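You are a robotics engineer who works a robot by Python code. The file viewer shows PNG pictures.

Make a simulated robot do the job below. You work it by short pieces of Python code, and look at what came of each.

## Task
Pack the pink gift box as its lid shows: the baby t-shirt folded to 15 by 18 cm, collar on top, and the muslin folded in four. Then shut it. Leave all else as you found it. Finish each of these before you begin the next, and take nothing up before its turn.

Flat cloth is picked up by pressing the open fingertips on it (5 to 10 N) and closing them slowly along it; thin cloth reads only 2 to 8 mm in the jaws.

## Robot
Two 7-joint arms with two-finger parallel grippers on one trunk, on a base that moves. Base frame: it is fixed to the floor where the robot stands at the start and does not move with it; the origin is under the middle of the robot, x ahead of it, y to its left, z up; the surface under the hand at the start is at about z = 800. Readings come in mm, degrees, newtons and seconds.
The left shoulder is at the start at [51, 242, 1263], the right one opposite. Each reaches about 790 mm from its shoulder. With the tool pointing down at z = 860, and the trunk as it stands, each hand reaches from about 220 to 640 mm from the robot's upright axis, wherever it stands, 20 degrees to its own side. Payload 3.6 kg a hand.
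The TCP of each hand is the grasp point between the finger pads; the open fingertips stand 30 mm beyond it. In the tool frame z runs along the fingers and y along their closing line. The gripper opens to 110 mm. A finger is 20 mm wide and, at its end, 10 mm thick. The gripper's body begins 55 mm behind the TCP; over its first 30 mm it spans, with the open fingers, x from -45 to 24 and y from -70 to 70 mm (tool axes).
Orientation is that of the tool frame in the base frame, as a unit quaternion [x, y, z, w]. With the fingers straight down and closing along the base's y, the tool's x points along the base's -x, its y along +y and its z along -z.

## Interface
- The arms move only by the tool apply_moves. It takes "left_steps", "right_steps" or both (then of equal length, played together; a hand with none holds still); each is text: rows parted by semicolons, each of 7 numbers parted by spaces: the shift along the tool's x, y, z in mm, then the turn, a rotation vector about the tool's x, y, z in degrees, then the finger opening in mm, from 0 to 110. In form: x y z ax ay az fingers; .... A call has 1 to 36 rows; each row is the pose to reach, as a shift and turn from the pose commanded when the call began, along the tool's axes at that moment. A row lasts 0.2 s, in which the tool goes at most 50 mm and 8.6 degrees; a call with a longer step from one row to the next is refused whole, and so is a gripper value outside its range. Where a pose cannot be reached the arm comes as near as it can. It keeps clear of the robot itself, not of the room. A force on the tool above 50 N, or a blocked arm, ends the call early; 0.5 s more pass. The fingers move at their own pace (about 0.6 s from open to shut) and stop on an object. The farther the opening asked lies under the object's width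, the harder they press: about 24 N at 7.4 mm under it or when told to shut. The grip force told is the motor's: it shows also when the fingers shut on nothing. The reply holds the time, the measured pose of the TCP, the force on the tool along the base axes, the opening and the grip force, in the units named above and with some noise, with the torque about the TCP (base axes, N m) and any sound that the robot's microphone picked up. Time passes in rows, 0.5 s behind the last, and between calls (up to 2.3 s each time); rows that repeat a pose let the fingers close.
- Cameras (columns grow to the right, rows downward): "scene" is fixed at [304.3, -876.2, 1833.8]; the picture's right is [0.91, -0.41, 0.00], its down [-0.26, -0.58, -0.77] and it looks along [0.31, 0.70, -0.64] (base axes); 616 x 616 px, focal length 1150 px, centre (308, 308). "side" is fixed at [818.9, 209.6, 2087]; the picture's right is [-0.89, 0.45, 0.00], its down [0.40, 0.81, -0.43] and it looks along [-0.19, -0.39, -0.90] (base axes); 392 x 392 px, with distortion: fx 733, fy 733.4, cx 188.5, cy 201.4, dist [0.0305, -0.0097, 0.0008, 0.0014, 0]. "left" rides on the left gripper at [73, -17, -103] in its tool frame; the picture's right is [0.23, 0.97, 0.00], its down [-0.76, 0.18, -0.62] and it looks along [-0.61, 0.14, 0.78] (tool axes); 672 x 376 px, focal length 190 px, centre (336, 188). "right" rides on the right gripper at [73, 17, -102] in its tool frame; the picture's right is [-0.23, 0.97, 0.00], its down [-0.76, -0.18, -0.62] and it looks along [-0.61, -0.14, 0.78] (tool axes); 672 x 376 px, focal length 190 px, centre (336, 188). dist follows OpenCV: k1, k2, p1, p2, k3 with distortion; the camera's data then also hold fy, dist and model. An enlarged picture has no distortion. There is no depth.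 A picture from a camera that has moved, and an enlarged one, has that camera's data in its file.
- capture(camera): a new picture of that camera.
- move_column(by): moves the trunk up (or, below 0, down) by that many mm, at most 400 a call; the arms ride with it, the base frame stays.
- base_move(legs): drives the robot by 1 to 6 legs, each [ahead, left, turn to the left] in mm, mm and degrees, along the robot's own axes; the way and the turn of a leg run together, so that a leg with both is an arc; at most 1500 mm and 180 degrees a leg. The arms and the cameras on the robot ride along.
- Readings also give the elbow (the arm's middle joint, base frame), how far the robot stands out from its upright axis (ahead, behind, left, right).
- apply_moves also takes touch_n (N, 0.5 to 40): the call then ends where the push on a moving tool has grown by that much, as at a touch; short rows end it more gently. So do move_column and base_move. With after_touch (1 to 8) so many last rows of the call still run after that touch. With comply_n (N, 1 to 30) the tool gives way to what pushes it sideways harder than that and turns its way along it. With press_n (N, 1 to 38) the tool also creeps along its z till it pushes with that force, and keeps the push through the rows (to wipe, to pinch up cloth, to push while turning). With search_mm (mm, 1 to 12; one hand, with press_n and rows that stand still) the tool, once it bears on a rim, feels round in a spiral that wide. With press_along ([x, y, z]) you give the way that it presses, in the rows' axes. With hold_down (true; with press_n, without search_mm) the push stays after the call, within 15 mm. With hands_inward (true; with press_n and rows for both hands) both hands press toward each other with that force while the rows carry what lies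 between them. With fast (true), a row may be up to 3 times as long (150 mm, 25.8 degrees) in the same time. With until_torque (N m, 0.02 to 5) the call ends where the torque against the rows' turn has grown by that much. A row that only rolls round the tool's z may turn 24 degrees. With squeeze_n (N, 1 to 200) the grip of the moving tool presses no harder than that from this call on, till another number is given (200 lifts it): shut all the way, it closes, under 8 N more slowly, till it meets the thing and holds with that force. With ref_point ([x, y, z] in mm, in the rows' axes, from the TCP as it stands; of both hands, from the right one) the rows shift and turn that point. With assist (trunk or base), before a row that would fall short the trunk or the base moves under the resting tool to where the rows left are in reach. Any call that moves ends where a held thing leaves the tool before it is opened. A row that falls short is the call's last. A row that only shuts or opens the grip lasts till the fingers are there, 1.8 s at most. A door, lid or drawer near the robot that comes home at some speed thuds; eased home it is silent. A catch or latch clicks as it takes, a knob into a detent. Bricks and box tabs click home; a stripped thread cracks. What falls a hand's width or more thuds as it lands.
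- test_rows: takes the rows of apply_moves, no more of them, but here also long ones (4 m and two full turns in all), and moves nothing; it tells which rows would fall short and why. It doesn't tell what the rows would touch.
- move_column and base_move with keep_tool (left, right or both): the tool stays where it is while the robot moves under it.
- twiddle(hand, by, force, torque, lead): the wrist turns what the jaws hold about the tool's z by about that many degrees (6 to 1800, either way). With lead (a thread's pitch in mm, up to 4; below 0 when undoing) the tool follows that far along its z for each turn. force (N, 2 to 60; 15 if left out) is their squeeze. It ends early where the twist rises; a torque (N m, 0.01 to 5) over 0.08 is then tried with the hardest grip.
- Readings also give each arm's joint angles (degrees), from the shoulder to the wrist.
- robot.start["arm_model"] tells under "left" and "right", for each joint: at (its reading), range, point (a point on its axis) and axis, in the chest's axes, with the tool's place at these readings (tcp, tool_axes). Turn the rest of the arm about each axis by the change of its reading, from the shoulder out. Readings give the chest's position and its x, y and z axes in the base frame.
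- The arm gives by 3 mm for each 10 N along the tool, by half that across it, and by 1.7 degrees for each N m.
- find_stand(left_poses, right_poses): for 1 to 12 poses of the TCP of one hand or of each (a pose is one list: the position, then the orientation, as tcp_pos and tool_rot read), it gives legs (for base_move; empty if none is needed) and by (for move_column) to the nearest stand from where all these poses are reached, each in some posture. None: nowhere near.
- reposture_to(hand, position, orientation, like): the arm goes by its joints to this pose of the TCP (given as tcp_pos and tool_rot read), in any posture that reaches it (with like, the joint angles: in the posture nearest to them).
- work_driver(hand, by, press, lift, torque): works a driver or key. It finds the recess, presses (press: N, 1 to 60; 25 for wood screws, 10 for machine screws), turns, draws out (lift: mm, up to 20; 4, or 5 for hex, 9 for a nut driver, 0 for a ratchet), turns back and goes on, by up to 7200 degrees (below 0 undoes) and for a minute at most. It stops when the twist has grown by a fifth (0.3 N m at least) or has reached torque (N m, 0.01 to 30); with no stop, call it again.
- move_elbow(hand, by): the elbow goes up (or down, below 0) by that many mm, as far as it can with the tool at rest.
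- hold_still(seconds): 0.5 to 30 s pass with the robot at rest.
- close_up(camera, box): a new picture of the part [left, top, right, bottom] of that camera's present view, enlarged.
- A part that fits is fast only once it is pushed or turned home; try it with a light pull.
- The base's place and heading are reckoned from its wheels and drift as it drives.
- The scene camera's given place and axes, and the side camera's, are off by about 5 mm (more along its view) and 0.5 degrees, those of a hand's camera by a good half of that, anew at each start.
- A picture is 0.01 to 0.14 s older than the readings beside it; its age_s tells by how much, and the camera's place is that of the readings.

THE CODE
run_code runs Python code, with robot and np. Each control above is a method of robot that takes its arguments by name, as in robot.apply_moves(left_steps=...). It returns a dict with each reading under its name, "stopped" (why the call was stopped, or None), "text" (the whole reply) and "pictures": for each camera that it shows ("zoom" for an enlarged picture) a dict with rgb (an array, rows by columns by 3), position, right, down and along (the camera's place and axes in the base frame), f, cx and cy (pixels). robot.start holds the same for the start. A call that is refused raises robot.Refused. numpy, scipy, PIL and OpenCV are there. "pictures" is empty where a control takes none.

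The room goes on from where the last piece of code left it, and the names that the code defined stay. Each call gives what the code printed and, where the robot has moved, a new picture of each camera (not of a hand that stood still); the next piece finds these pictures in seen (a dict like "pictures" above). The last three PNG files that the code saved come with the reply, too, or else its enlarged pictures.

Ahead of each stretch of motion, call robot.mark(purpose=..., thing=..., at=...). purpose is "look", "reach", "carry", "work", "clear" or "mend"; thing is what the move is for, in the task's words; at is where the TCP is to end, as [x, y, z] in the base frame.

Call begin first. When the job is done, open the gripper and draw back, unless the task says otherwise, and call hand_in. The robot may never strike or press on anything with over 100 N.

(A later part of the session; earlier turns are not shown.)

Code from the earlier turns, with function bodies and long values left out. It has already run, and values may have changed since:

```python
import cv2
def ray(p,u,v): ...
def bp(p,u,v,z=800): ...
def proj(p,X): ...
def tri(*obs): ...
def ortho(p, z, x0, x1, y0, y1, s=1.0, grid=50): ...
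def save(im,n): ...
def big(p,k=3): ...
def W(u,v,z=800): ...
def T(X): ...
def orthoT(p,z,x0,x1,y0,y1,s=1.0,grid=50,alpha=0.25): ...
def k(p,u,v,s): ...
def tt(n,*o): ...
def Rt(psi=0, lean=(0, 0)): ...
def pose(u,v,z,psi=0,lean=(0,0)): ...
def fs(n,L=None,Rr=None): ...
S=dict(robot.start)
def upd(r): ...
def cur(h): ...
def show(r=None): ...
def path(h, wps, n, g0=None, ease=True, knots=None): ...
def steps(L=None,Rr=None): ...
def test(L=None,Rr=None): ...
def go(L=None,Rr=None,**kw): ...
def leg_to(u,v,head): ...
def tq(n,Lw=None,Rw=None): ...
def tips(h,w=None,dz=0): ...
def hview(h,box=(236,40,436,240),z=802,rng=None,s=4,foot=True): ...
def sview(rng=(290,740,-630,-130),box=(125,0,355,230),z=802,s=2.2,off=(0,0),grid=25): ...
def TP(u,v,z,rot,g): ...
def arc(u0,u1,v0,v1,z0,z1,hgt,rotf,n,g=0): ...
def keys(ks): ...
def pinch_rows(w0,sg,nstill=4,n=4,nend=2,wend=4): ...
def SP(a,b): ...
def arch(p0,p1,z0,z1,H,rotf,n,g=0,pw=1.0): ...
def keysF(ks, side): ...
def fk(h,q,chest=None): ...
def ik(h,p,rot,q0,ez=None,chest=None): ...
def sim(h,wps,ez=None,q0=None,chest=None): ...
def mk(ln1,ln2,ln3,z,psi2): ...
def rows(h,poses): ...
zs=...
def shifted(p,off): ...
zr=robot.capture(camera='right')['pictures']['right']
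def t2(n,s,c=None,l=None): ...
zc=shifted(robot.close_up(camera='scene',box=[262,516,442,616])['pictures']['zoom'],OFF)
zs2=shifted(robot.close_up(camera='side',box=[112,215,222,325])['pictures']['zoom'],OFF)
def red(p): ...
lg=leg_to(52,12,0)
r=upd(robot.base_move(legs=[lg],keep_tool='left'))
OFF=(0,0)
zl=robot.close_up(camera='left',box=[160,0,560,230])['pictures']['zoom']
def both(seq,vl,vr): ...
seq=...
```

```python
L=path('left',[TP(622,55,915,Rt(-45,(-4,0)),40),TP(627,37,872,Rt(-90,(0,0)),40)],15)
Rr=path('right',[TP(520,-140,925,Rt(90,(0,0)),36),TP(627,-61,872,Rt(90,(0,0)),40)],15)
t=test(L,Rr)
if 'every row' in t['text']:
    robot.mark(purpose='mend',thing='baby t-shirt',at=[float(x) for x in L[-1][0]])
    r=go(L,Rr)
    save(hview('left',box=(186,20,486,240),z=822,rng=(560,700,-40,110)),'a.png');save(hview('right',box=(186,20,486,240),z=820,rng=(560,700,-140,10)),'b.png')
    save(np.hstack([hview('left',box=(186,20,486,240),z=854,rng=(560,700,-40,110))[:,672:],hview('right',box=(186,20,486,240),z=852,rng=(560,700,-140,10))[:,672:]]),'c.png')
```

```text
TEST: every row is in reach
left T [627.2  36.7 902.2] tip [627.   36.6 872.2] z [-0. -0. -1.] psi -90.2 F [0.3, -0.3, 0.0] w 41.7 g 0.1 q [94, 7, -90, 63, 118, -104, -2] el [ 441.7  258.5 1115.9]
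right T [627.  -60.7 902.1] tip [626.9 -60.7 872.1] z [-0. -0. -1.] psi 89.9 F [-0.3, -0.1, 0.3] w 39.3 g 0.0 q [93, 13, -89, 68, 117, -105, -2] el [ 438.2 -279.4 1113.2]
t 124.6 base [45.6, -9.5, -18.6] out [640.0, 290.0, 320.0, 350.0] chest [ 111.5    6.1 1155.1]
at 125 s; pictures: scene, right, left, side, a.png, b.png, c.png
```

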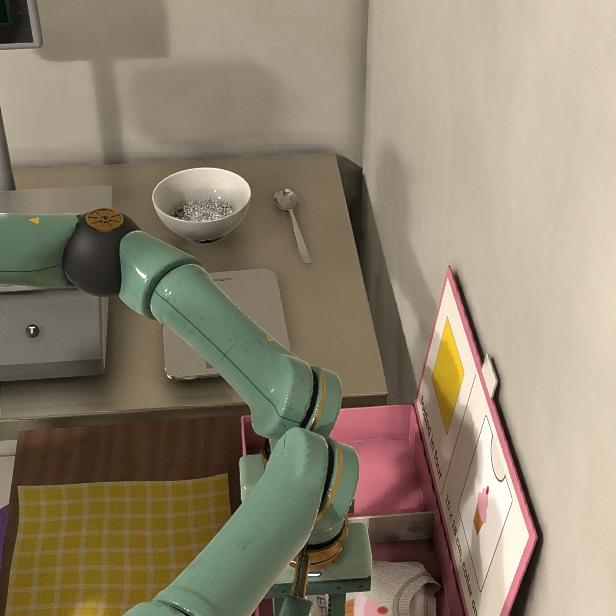

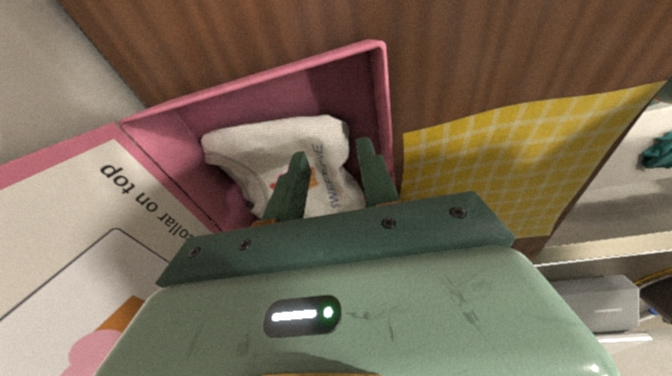

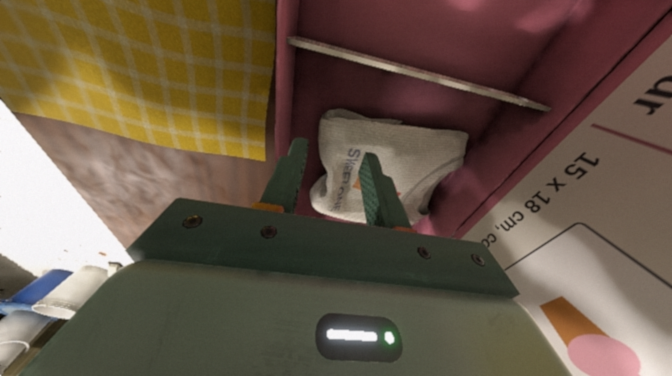

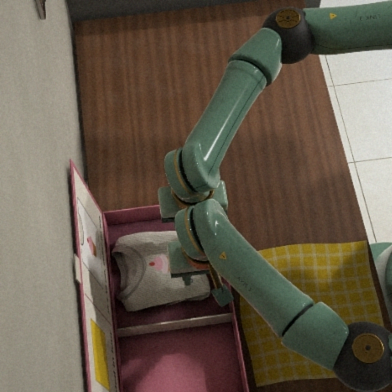

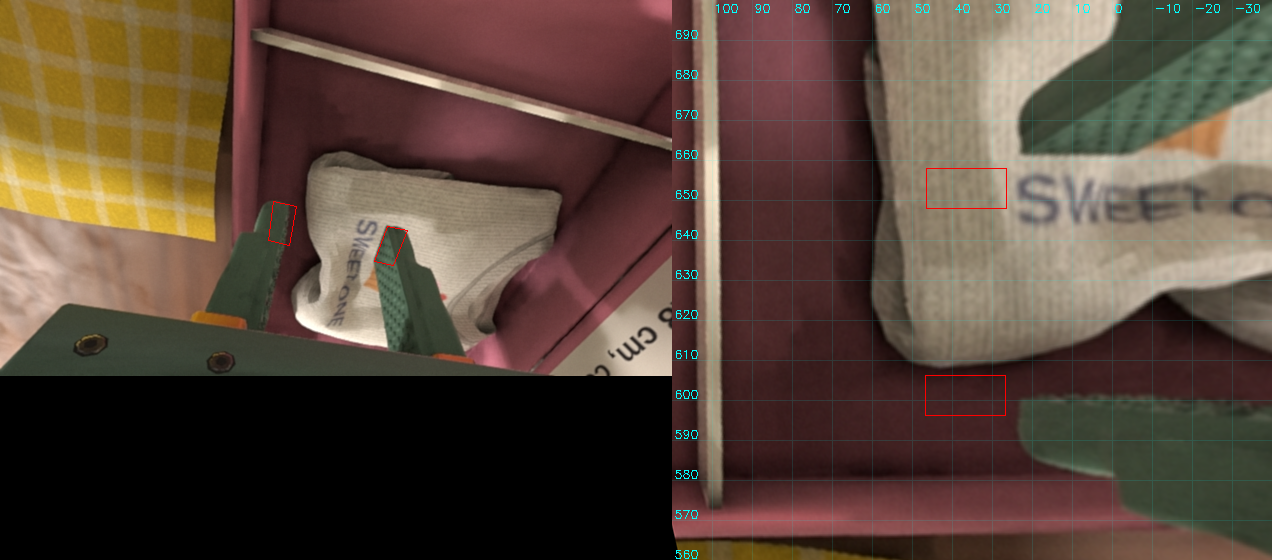

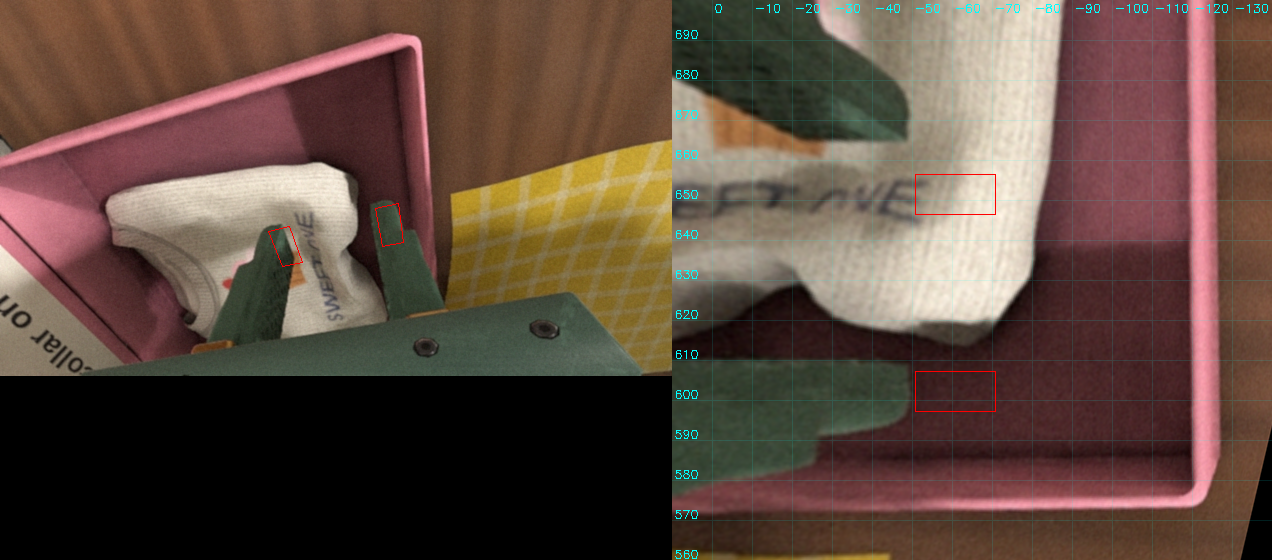

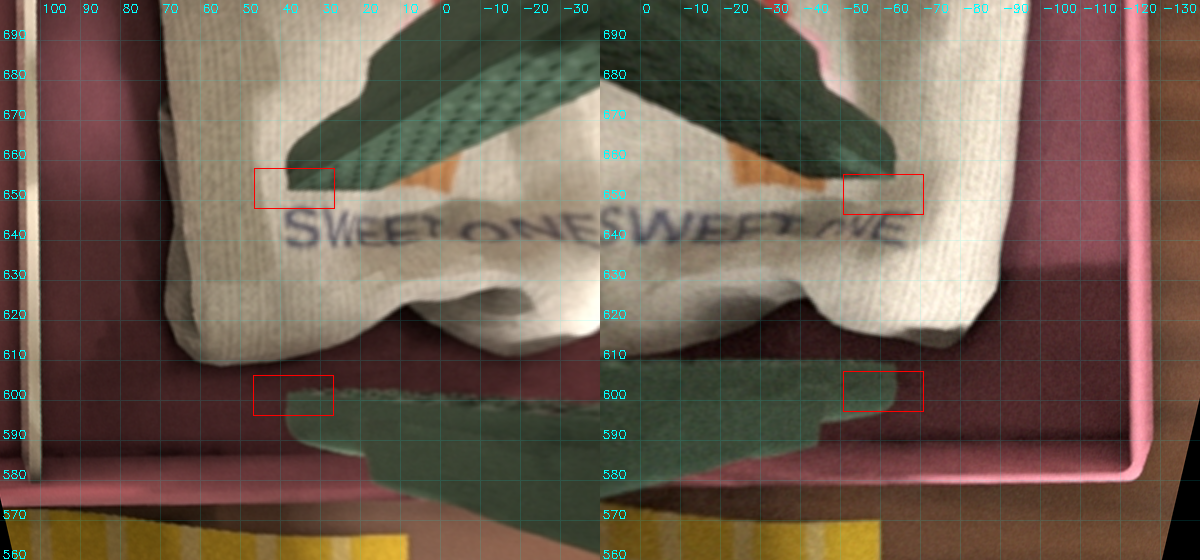

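```python
L=path('left',[TP(627.5,38,821,Rt(-90,(-1,0)),41.7)],4)
Rr=path('right',[TP(627,-60,819,Rt(90,(-1,0)),39.3)],4)
robot.mark(purpose='mend',thing='baby t-shirt',at=[float(x) for x in L[-1][0]])
r=go(L,Rr)
r=upd(robot.apply_moves(left_steps=pinch_rows(41.7,1,4,6,2,10),right_steps=pinch_rows(39.3,-1,4,6,2,10),press_n=7));show(r)
save(hview('left',box=(186,20,486,240),z=822,rng=(560,700,-40,110)),'a.png');save(hview('right',box=(186,20,486,240),z=820,rng=(560,700,-140,10)),'b.png')
```

```text
left T [626.4  38.6 850.4] tip [627.   38.7 820.4] z [ 0.02  0.   -1.  ] psi -89.9 F [0.4, 0.0, 0.6] w 41.7 g 0.8 q [88, 7, -91, 61, 110, -98, -5] el [ 436.5  255.6 1085.9]
right T [626.7 -60.4 848.6] tip [627.2 -60.4 818.6] z [ 0.02 -0.   -1.  ] psi 90.0 F [0.0, -0.2, 0.5] w 39.3 g 0.1 q [87, 12, -90, 66, 109, -98, -5] el [ 433.7 -274.5 1082. ]
t 125.7 base [45.7, -9.5, -18.6] out [640.0, 290.0, 310.0, 350.0] chest [ 111.5    6.2 1155.1]
left T [642.5  38.  843.1] tip [643.3  38.1 813.1] z [ 0.03  0.   -1.  ] psi -89.7 F [-0.9, 1.2, 6.3] w 7.2 g 15.3 q [87, 4, -90, 54, 108, -96, -10] el [ 435.4  239.8 1080.9]
right T [640.8 -60.4 837.4] tip [641.3 -60.4 807.4] z [ 0.02  0.   -1.  ] psi 90.1 F [-2.6, -0.6, 7.0] w 8.4 g 14.0 q [86, 10, -89, 59, 107, -97, -10] el [ 433.  -260.  1074.8]
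t 128.3 base [45.6, -9.5, -18.6] out [650.0, 290.0, 300.0, 340.0] chest [ 109.9    5.8 1155.2]
at 128 s; pictures: scene, right, left, side, a.png, b.png
```

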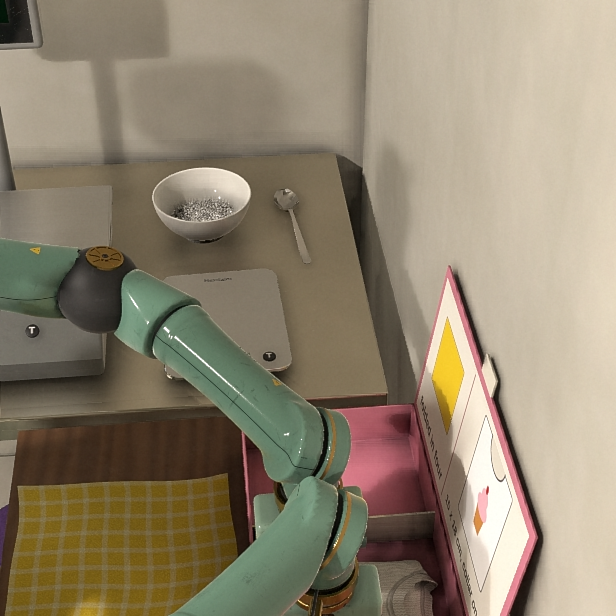

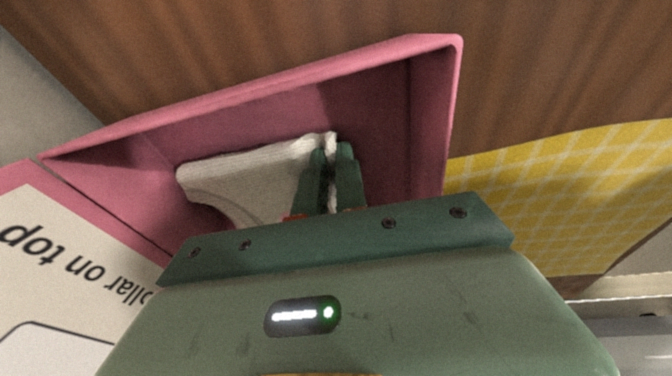

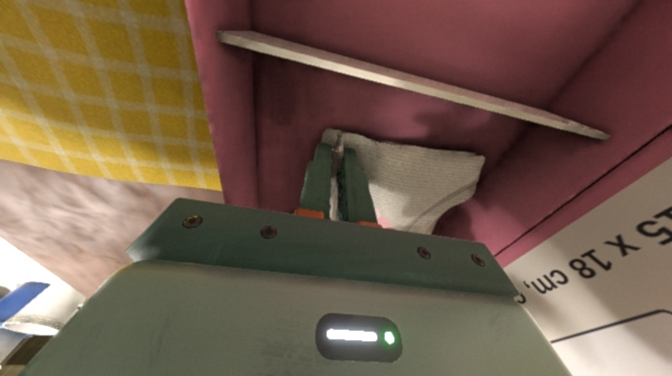

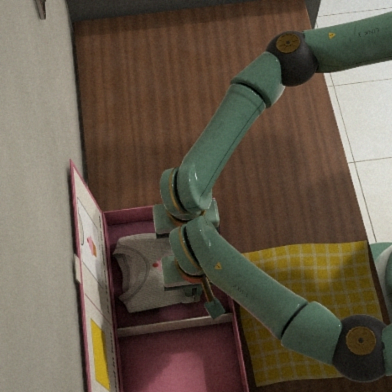

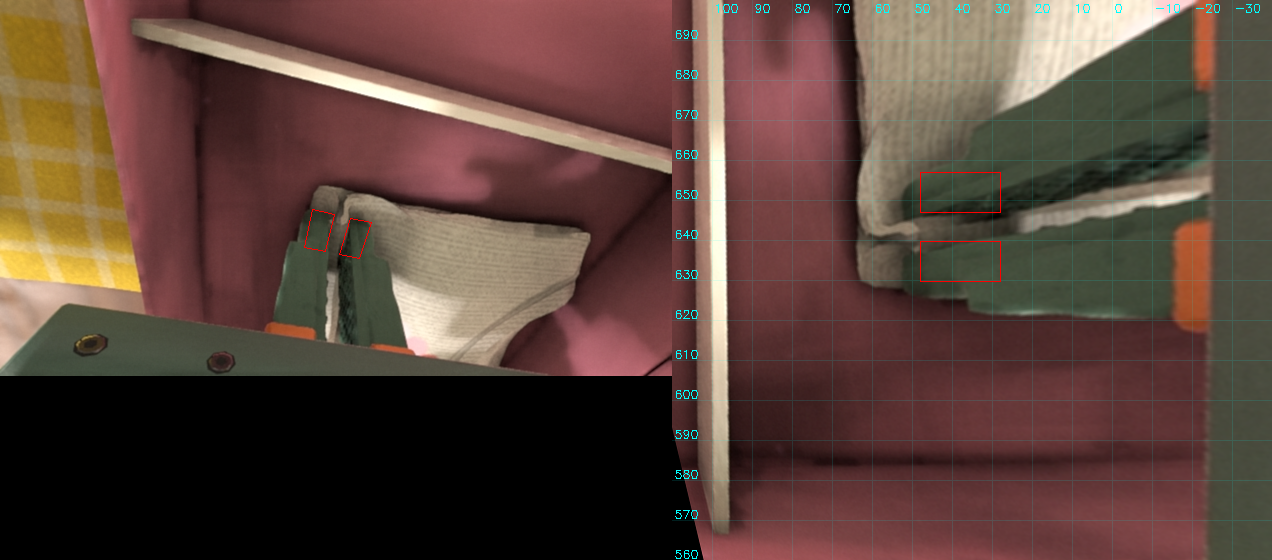

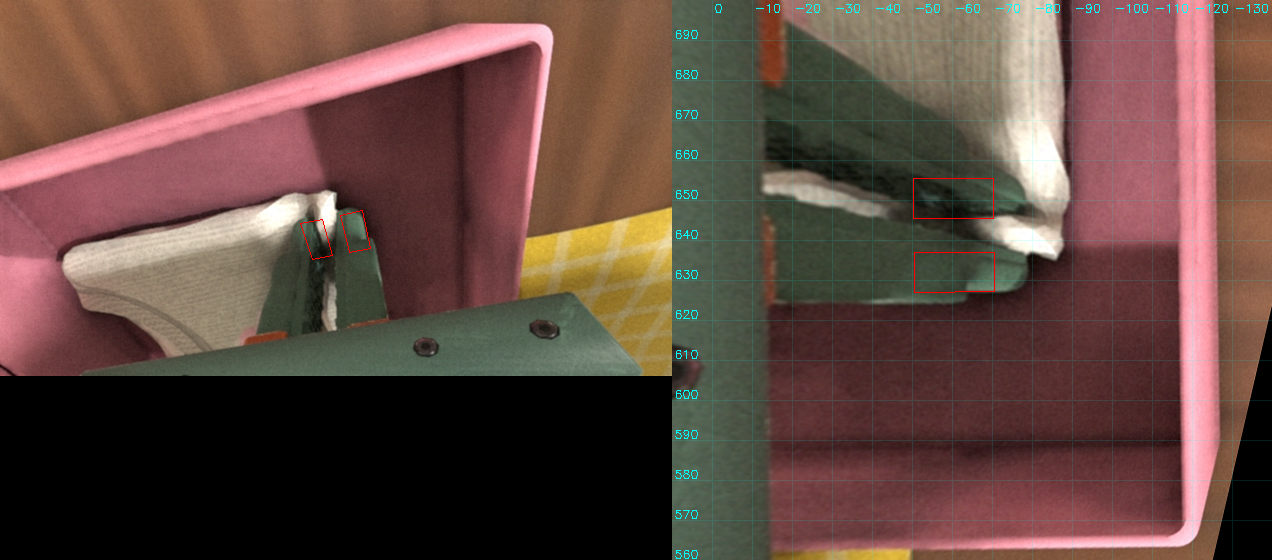

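```python
def two(seq,vl,vr,n,knots=None):
    a,b=both(seq,vl,vr)
    return path('left',a,n,g0=0,knots=knots),path('right',b,n,g0=0,knots=knots)
L,Rr=two([(660,885,-8,2,0),(690,960,-18,5,0),(705,1010,-25,6,0)],38,-60.4,14,[0.38,0.75,1])
t=test(L,Rr)
def handpics():
    global zl,zr,zs,zc
    zl=robot.close_up(camera='left',box=[166,0,526,230])['pictures']['zoom']
    zr=robot.close_up(camera='right',box=[146,0,506,230])['pictures']['zoom']
    save(np.vstack([zl['rgb'],zr['rgb']]),'a.png')
    zc=shifted(robot.close_up(camera='scene',box=[240,376,480,616])['pictures']['zoom'],OFF);save(zc['rgb'],'b.png')
    zs=shifted(robot.close_up(camera='side',box=[90,185,250,345])['pictures']['zoom'],OFF);save(big(zs,2),'c.png')
if 'every row' in t['text']:
    robot.mark(purpose='mend',thing='baby t-shirt',at=[float(x) for x in L[-1][0]])
    r=go(L,Rr);handpics()
```

```text
TEST: every row is in reach
left T [ 693.6   44.  1034.7] tip [ 706.    44.  1007.4] z [ 0.42 -0.   -0.91] psi -90.0 F [0.2, 0.0, -0.2] w 6.9 g 15.2 q [105, 10, -87, 69, 102, -99, 0] el [ 441.5  275.3 1180.1]
right T [ 692.9  -66.3 1033.3] tip [ 705.5  -66.3 1006.1] z [ 0.42 -0.   -0.91] psi 90.1 F [0.7, -0.1, 0.4] w 7.8 g 12.6 q [103, 16, -84, 74, 101, -101, -1] el [ 437.8 -293.2 1170.1]
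t 131.8 base [45.6, -9.5, -18.6] out [680.0, 290.0, 330.0, 370.0] chest [ 111.3    5.7 1156. ]
at 132 s; pictures: scene, right, left, side, a.png, b.png, c.png
```

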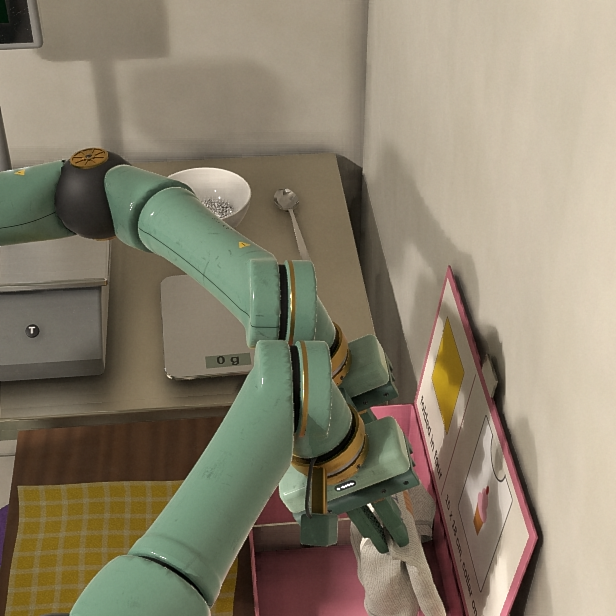

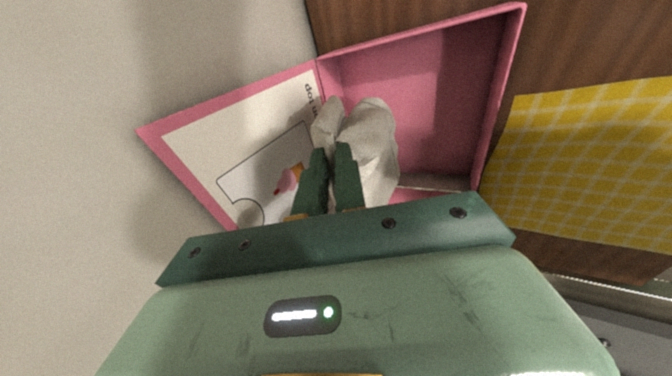

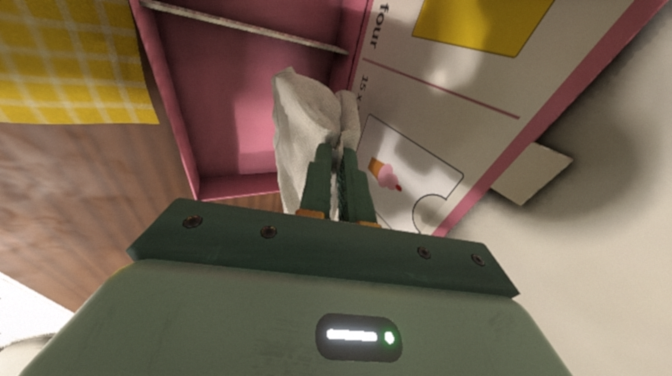

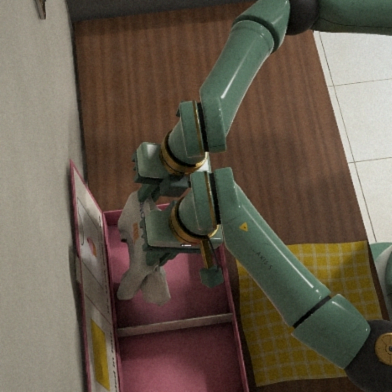

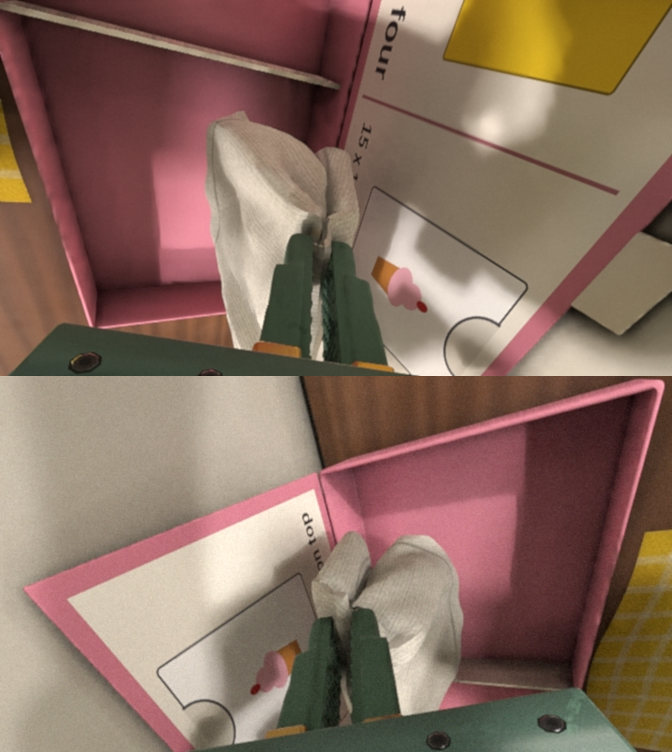

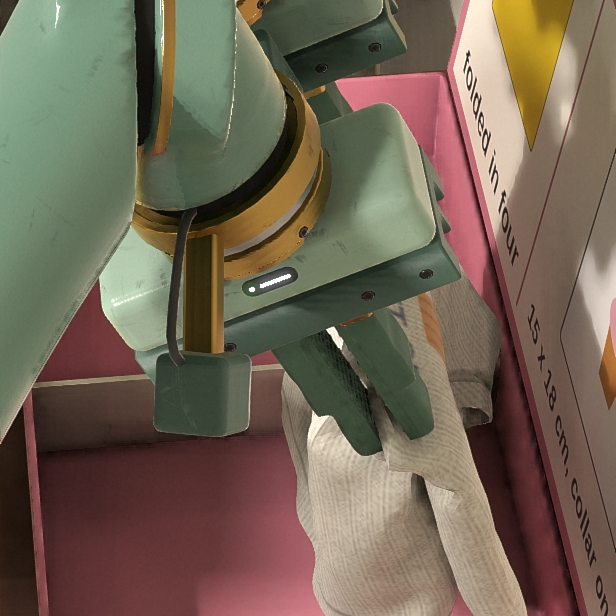

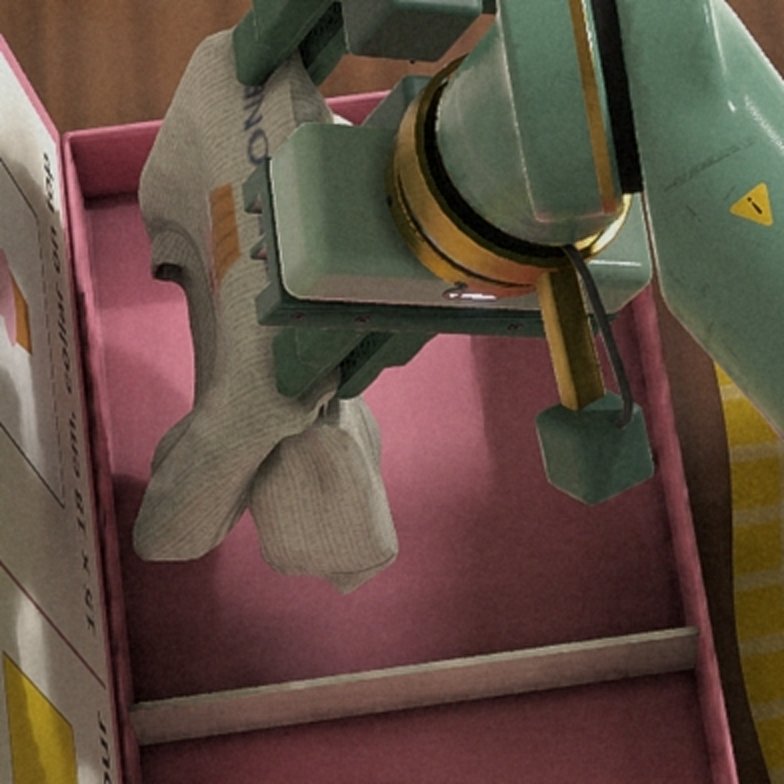

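```python
zl2=robot.close_up(camera='left',box=[255,50,385,150])['pictures']['zoom']
zr2=robot.close_up(camera='right',box=[295,80,425,180])['pictures']['zoom']
save(np.vstack([zl2['rgb'],zr2['rgb']]),'a.png')
zs2=robot.close_up(camera='side',box=[110,245,180,315])['pictures']['zoom'];save(big(zs2,2),'c.png')
zc2=robot.close_up(camera='scene',box=[335,506,445,616])['pictures']['zoom'];save(zc2['rgb'],'b.png')
tt('hemL',k(zs,395,555,2),(zl,213,122))
tt('hemL low',k(zs,346,590,2),(zl,244,111))
tt('shoulderL',k(zs,140,555,2),(zl,345,152))
for zz in (820,840,860): print(zz,T(bp(zl,213,122,zz)),T(bp(zl,244,111,zz)),'R',T(bp(zr,430,163,zz)),T(bp(zr,458,200,zz)),T(bp(zr,398,163,zz)))
```

```text
hemL [682.3  64.2 875.9] [5.3, 5.3]
hemL low [701.4  74.8 878.4] [4.8, 4.8]
shoulderL [771.2  62.6 903.4] [6.3, 6.3]
820 [689.2  57.6 820. ] [713.9  69.6 820. ] R [714.9 -52.  820. ] [690.9 -15.8 820. ] [745.2 -55.2 820. ]
840 [685.7  61.6 840. ] [708.7  72.8 840. ] R [709.5 -57.8 840. ] [687.2 -24.1 840. ] [737.8 -60.8 840. ]
860 [682.1  65.6 860. ] [703.5  76.  860. ] R [704.2 -63.7 860. ] [683.4 -32.4 860. ] [730.4 -66.5 860. ]
at 134 s; pictures: a.png, c.png, b.png
```

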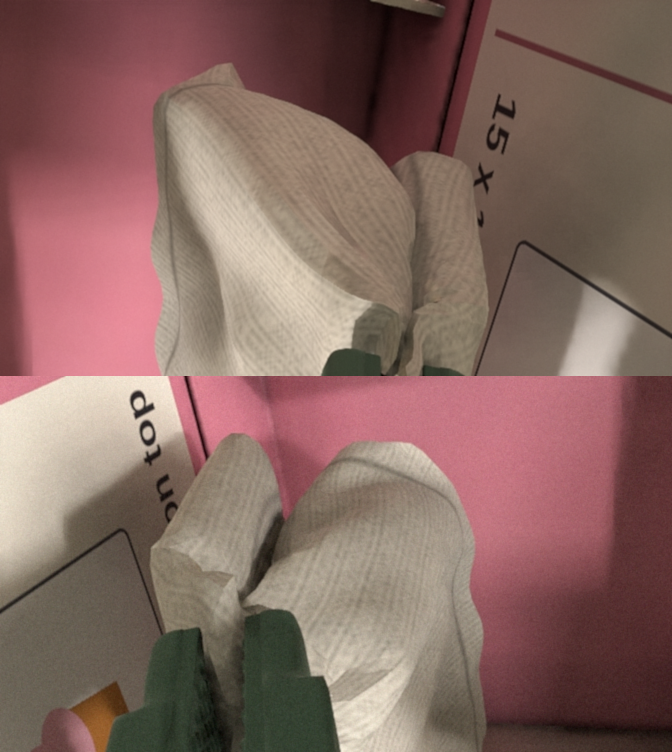

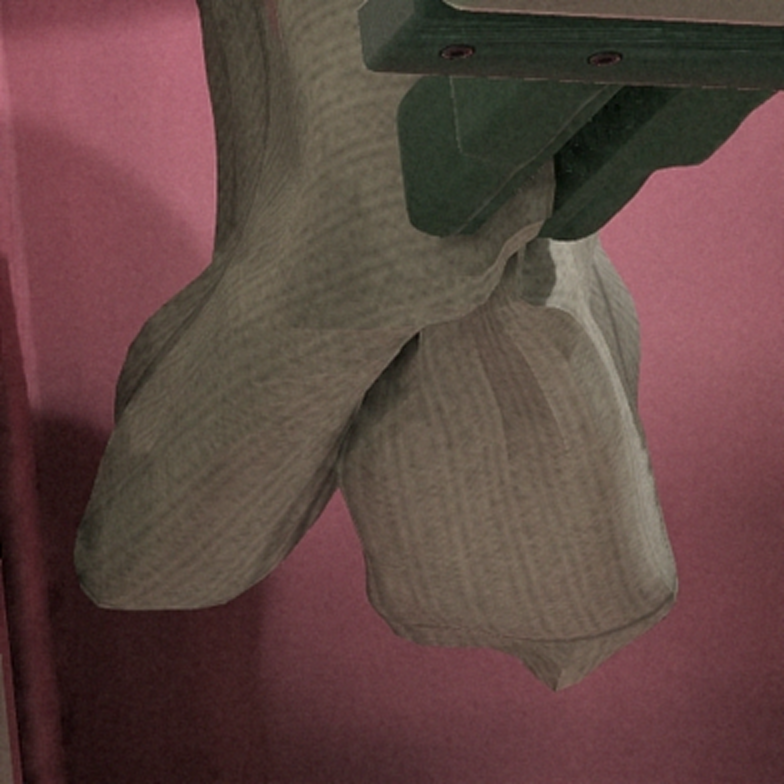

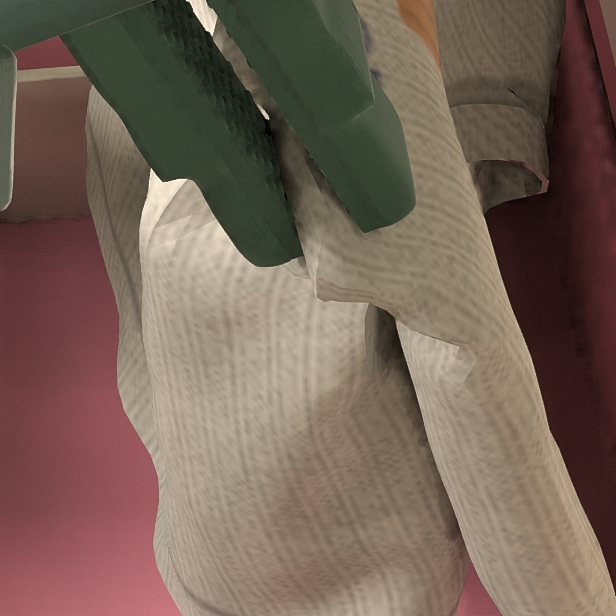

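```python
tt('hemL scene+left',(zc2,90,90),(zl2,160,93))
tt('hemL scene+side',(zc2,90,90),k(zs2,677,600,2))
tt('hemL right+left',(zr2,484,370),(zl2,157,100))
tt('bump scene+right',(zc2,118,390),(zr2,483,262))
tt('bump left+right',(zl2,151,250),(zr2,483,262))
tt('corner right+scene',(zr2,473,150),(zc2,154,545))
tt('tipL scene+side',(zc2,549,185),k(zs2,115,415,2))
```

```text
hemL scene+left [688.2  65.9 859.6] [3.2, 3.2]
hemL scene+side [687.6  57.9 870.3] [2.4, 2.4]
hemL right+left [685.7  63.4 858.8] [1.5, 1.5]
bump scene+right [697.2  44.7 795.7] [2.0, 2.0]
bump left+right [686.1  13.2 852.5] [1.6, 1.6]
corner right+scene [690.8 -32.1 849.8] [0.0, 0.0]
tipL scene+side [769.5  19.2 879.8] [1.7, 1.7]
at 134 s; pictures: none, as the robot has not moved
```

```python
seq=[(712,974,-27,6,0),(768,971,-28,6,0),(764,956,-29,6,0),(738,942,-30,6,0),(706,921,-30,6,0),(664,878,-24,6,0),(646,848,-14,6,0)]
L,Rr=two(seq,37.5,-61,28,[0.13,0.34,0.43,0.55,0.68,0.87,1])
t=test(L,Rr)
if 'every row' in t['text']:
    robot.mark(purpose='mend',thing='baby t-shirt',at=[float(x) for x in L[-1][0]])
    r=go(L,Rr);handpics()
```

```text
TEST: every row is in reach
left T [638.7  43.6 876.3] tip [646.   43.7 847.2] z [ 0.25  0.   -0.97] psi -90.1 F [0.1, 0.0, -0.1] w 6.9 g 14.9 q [91, 12, -93, 75, 97, -92, 3] el [ 437.4  284.3 1101. ]
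right T [639.6 -66.3 874. ] tip [647.  -66.1 844.9] z [ 0.25  0.01 -0.97] psi 89.8 F [0.3, 0.2, 0.5] w 7.8 g 12.4 q [89, 18, -90, 79, 95, -93, 1] el [ 430.1 -305.2 1091. ]
t 140.2 base [45.6, -9.5, -18.6] out [640.0, 290.0, 340.0, 380.0] chest [ 111.7    5.9 1154.9]
at 140 s; pictures: scene, right, left, side, a.png, b.png, c.png
```

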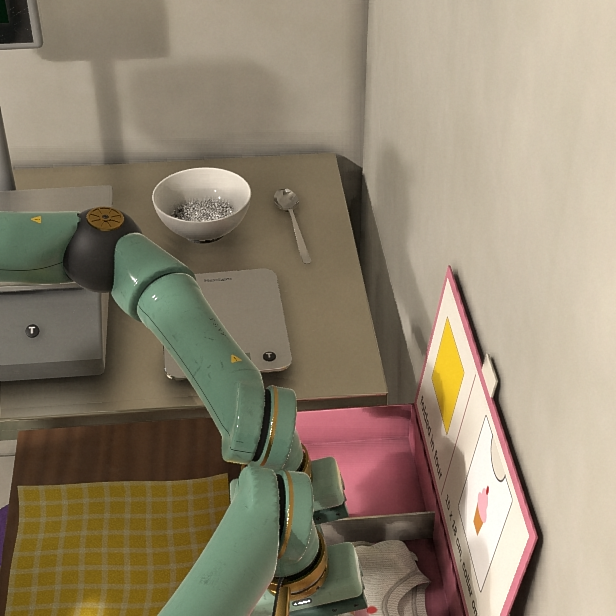

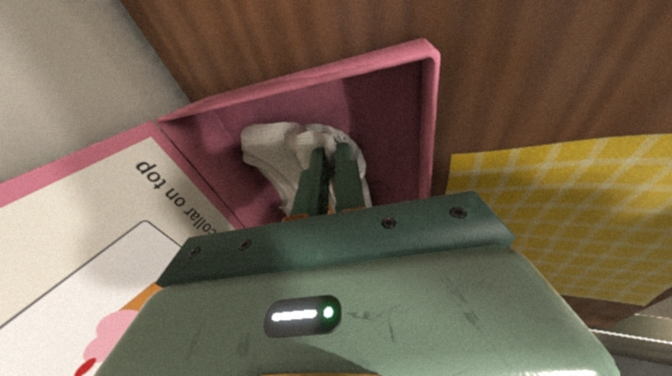

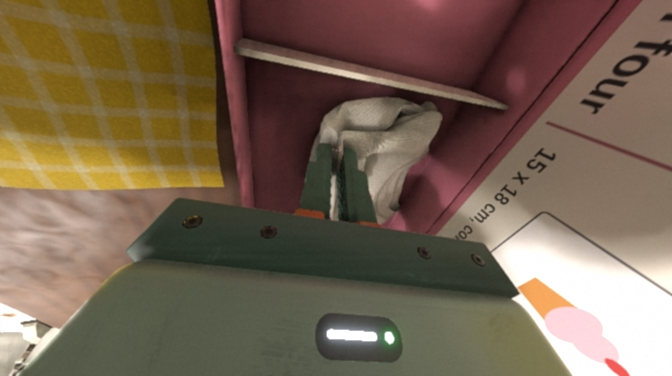

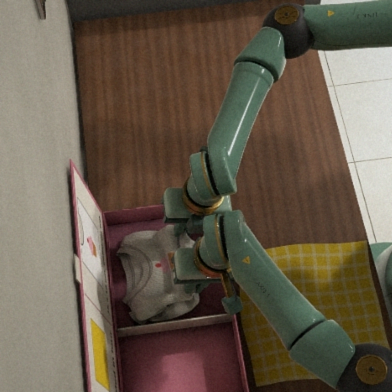

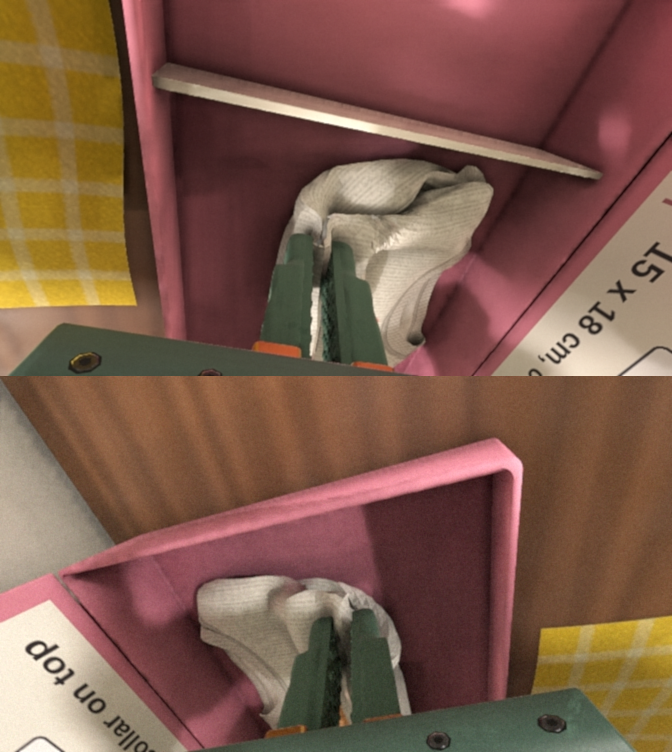

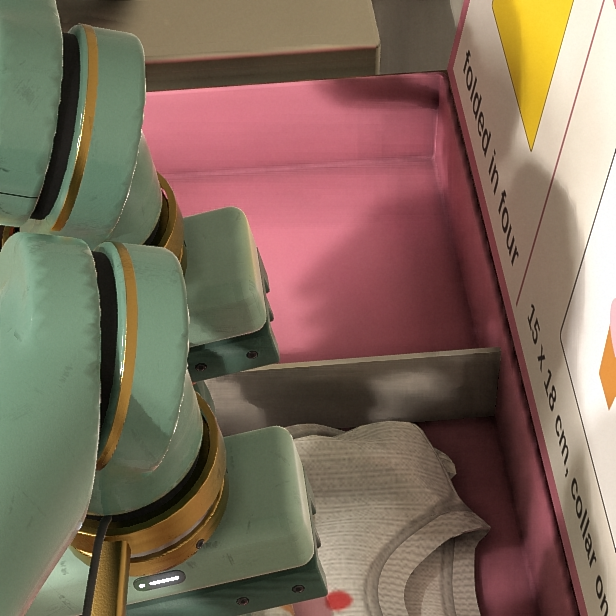

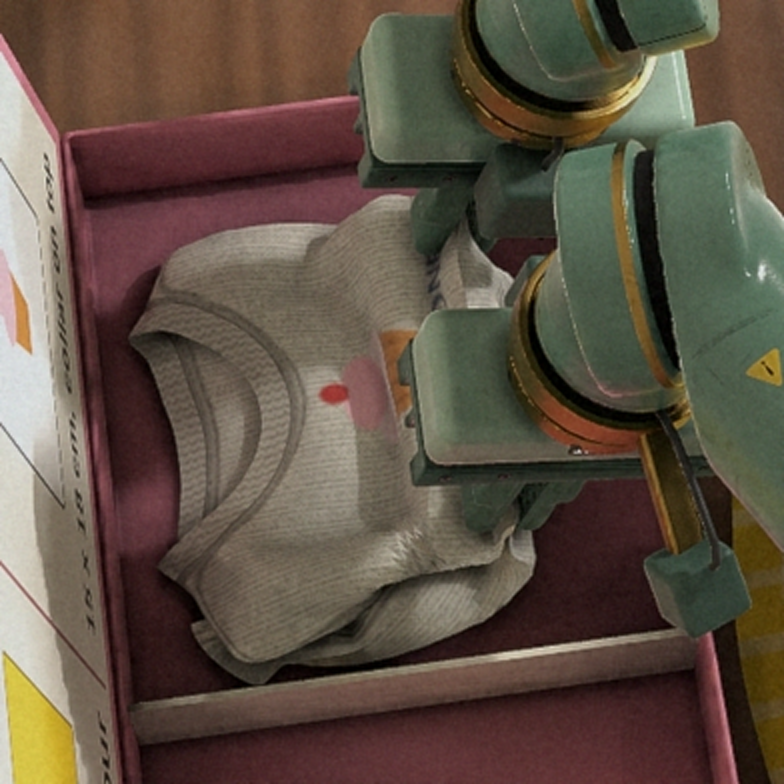

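```python
save(orthoT(zs,815,570,810,-140,110,3.5,10,0.12),'b.png')
zl2=robot.close_up(camera='left',box=[290,80,460,180])['pictures']['zoom']
zr2=robot.close_up(camera='right',box=[225,105,395,205])['pictures']['zoom']
save(np.vstack([zl2['rgb'],zr2['rgb']]),'a.png')
zs2=robot.close_up(camera='side',box=[115,255,205,335])['pictures']['zoom'];save(big(zs2,3),'c.png')
tt('cherry',k(zs,334,394,2),(zc,338,601))
tt('shoulderL',k(zs,243,660,2),(zc,413,424))
tt('hem corner',k(zs,193,622,2),(zc,456,472))
tt('tipL',k(zs,160,568,2),(zc,490,527))
```

```text
cherry [700.5 -23.3 824.7] [2.0, 2.0]
shoulderL [746.4  70.9 815.1] [2.5, 2.5]
hem corner [762.8  51.  805.3] [2.1, 2.1]
tipL [773.5  26.2 798.3] [2.3, 2.3]
at 140 s; pictures: b.png, a.png, c.png
```

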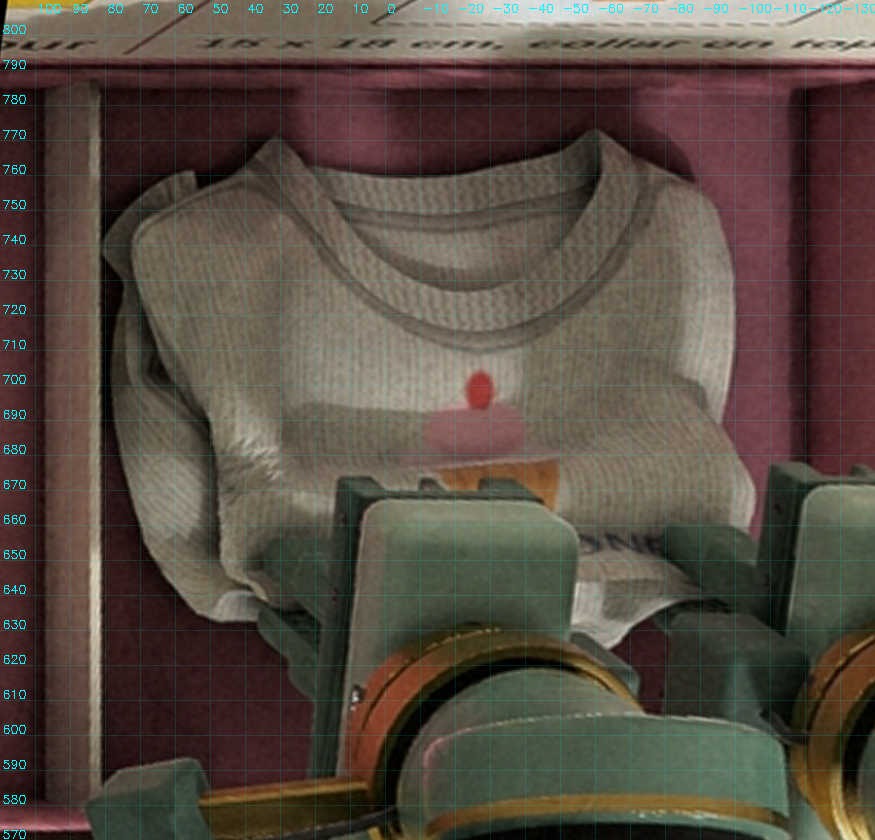

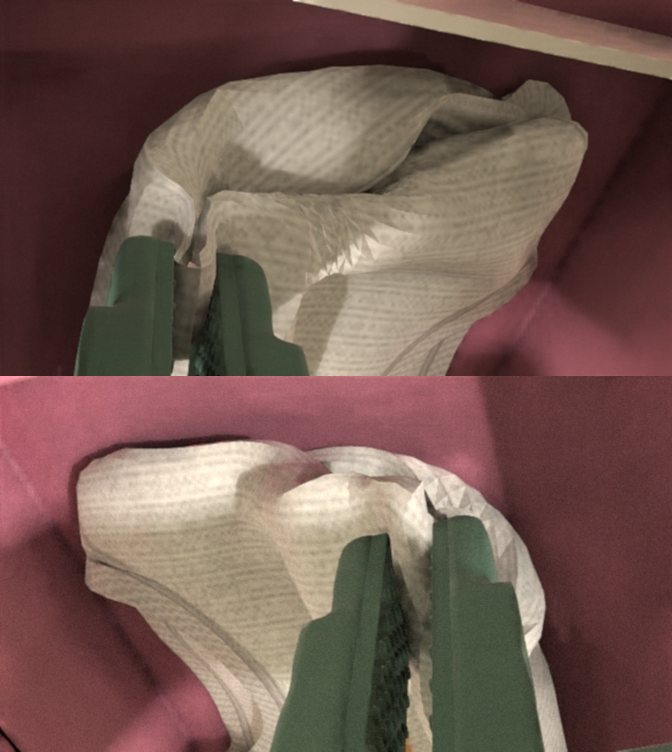

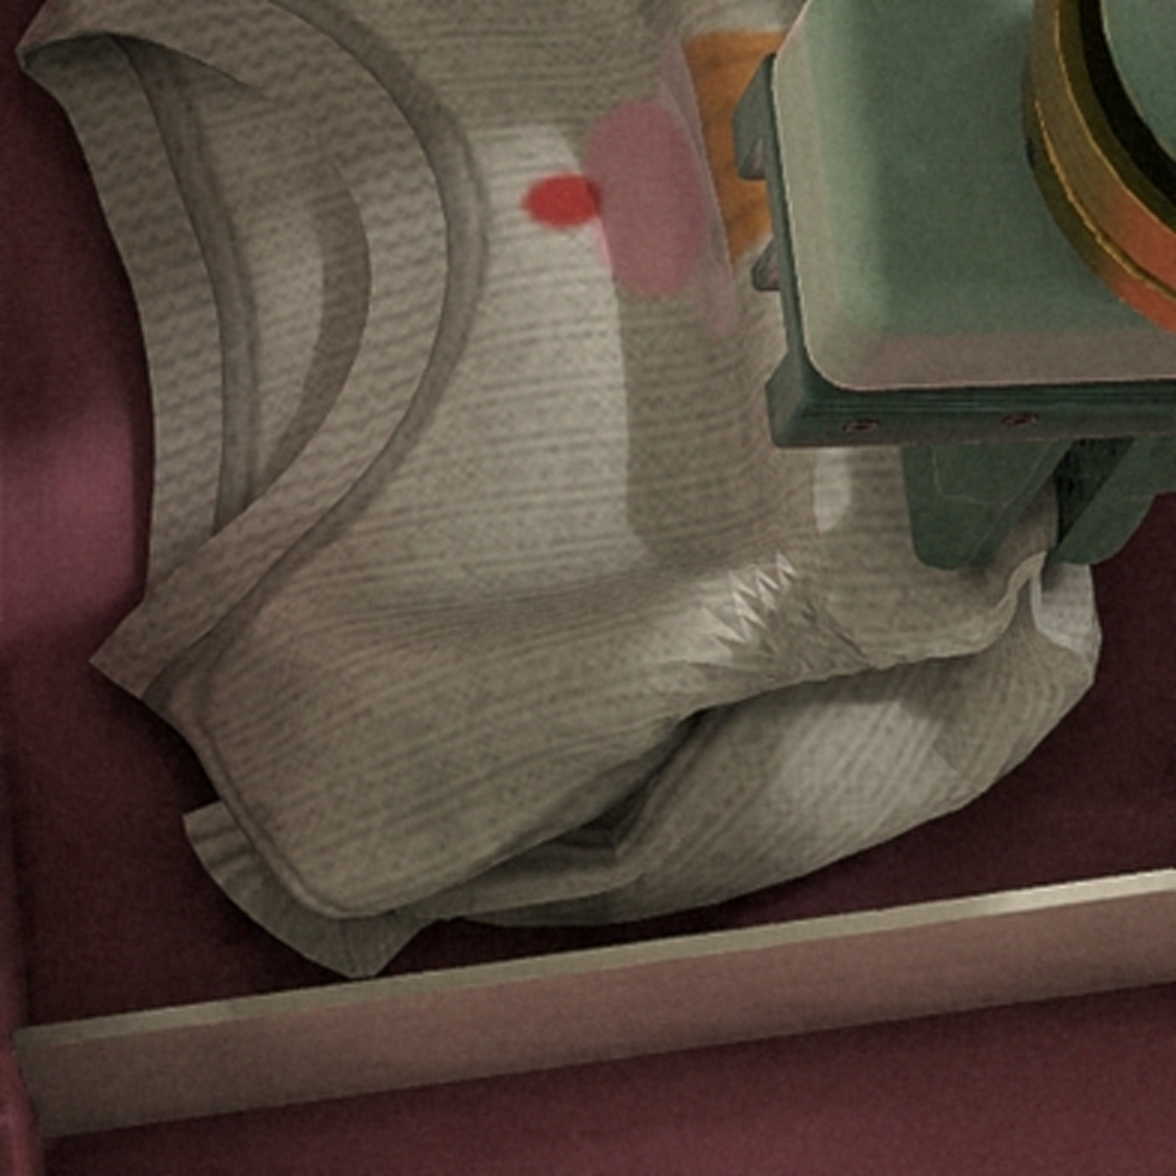

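```python
L=keys([(0,646,43.7,847.2,-90,-14,0,0),(5,637,35,820,-90,-3,0,0),(1,632,35,821,-90,-2,0,16),(2,628,35,822,-90,0,0,26),(3,626,36,868,-90,0,0,26),(5,610,75,925,-90,-8,0,40)])
Rr=keys([(0,647,-66,845,90,-14,0,0),(5,638,-62,817,90,-3,0,0),(1,633,-62,818,90,-2,0,16),(2,629,-62,819,90,0,0,26),(3,627,-63,866,90,0,0,26),(5,600,-120,925,90,-8,0,40)])
t=test(L,Rr)
if 'every row' in t['text']:
    robot.mark(purpose='clear',thing='baby t-shirt',at=[float(x) for x in L[-1][0]])
    r=go(L,Rr)
    zs=robot.close_up(camera='side',box=[90,185,250,345])['pictures']['zoom']
    save(orthoT(zs,820,570,810,-140,110,3.5,10,0.12),'b.png')
    zl2=robot.close_up(camera='left',box=[260,70,480,230])['pictures']['zoom']
    zr2=robot.close_up(camera='right',box=[200,90,420,230])['pictures']['zoom']
    save(big(zl2,2),'a.png');save(big(zr2,2),'c.png')
```

```text
TEST: every row is in reach
left T [606.8  75.9 954.9] tip [610.9  75.8 925.2] z [ 0.14 -0.   -0.99] psi -90.1 F [0.6, -0.2, -0.4] w 39.9 g 0.0 q [100, 20, -91, 85, 115, -103, 8] el [ 433.9  326.5 1148.9]
right T [ 595.5 -120.4  954.7] tip [ 599.8 -120.4  925. ] z [ 0.14  0.   -0.99] psi 90.1 F [-0.1, -0.3, 0.5] w 39.9 g 0.0 q [98, 30, -89, 94, 114, -105, 7] el [ 414.6 -366.3 1143.1]
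t 143.8 base [45.6, -9.5, -18.6] out [610.0, 290.0, 380.0, 440.0] chest [ 111.7    6.  1155.2]
at 144 s; pictures: scene, right, left, side, b.png, a.png, c.png
```

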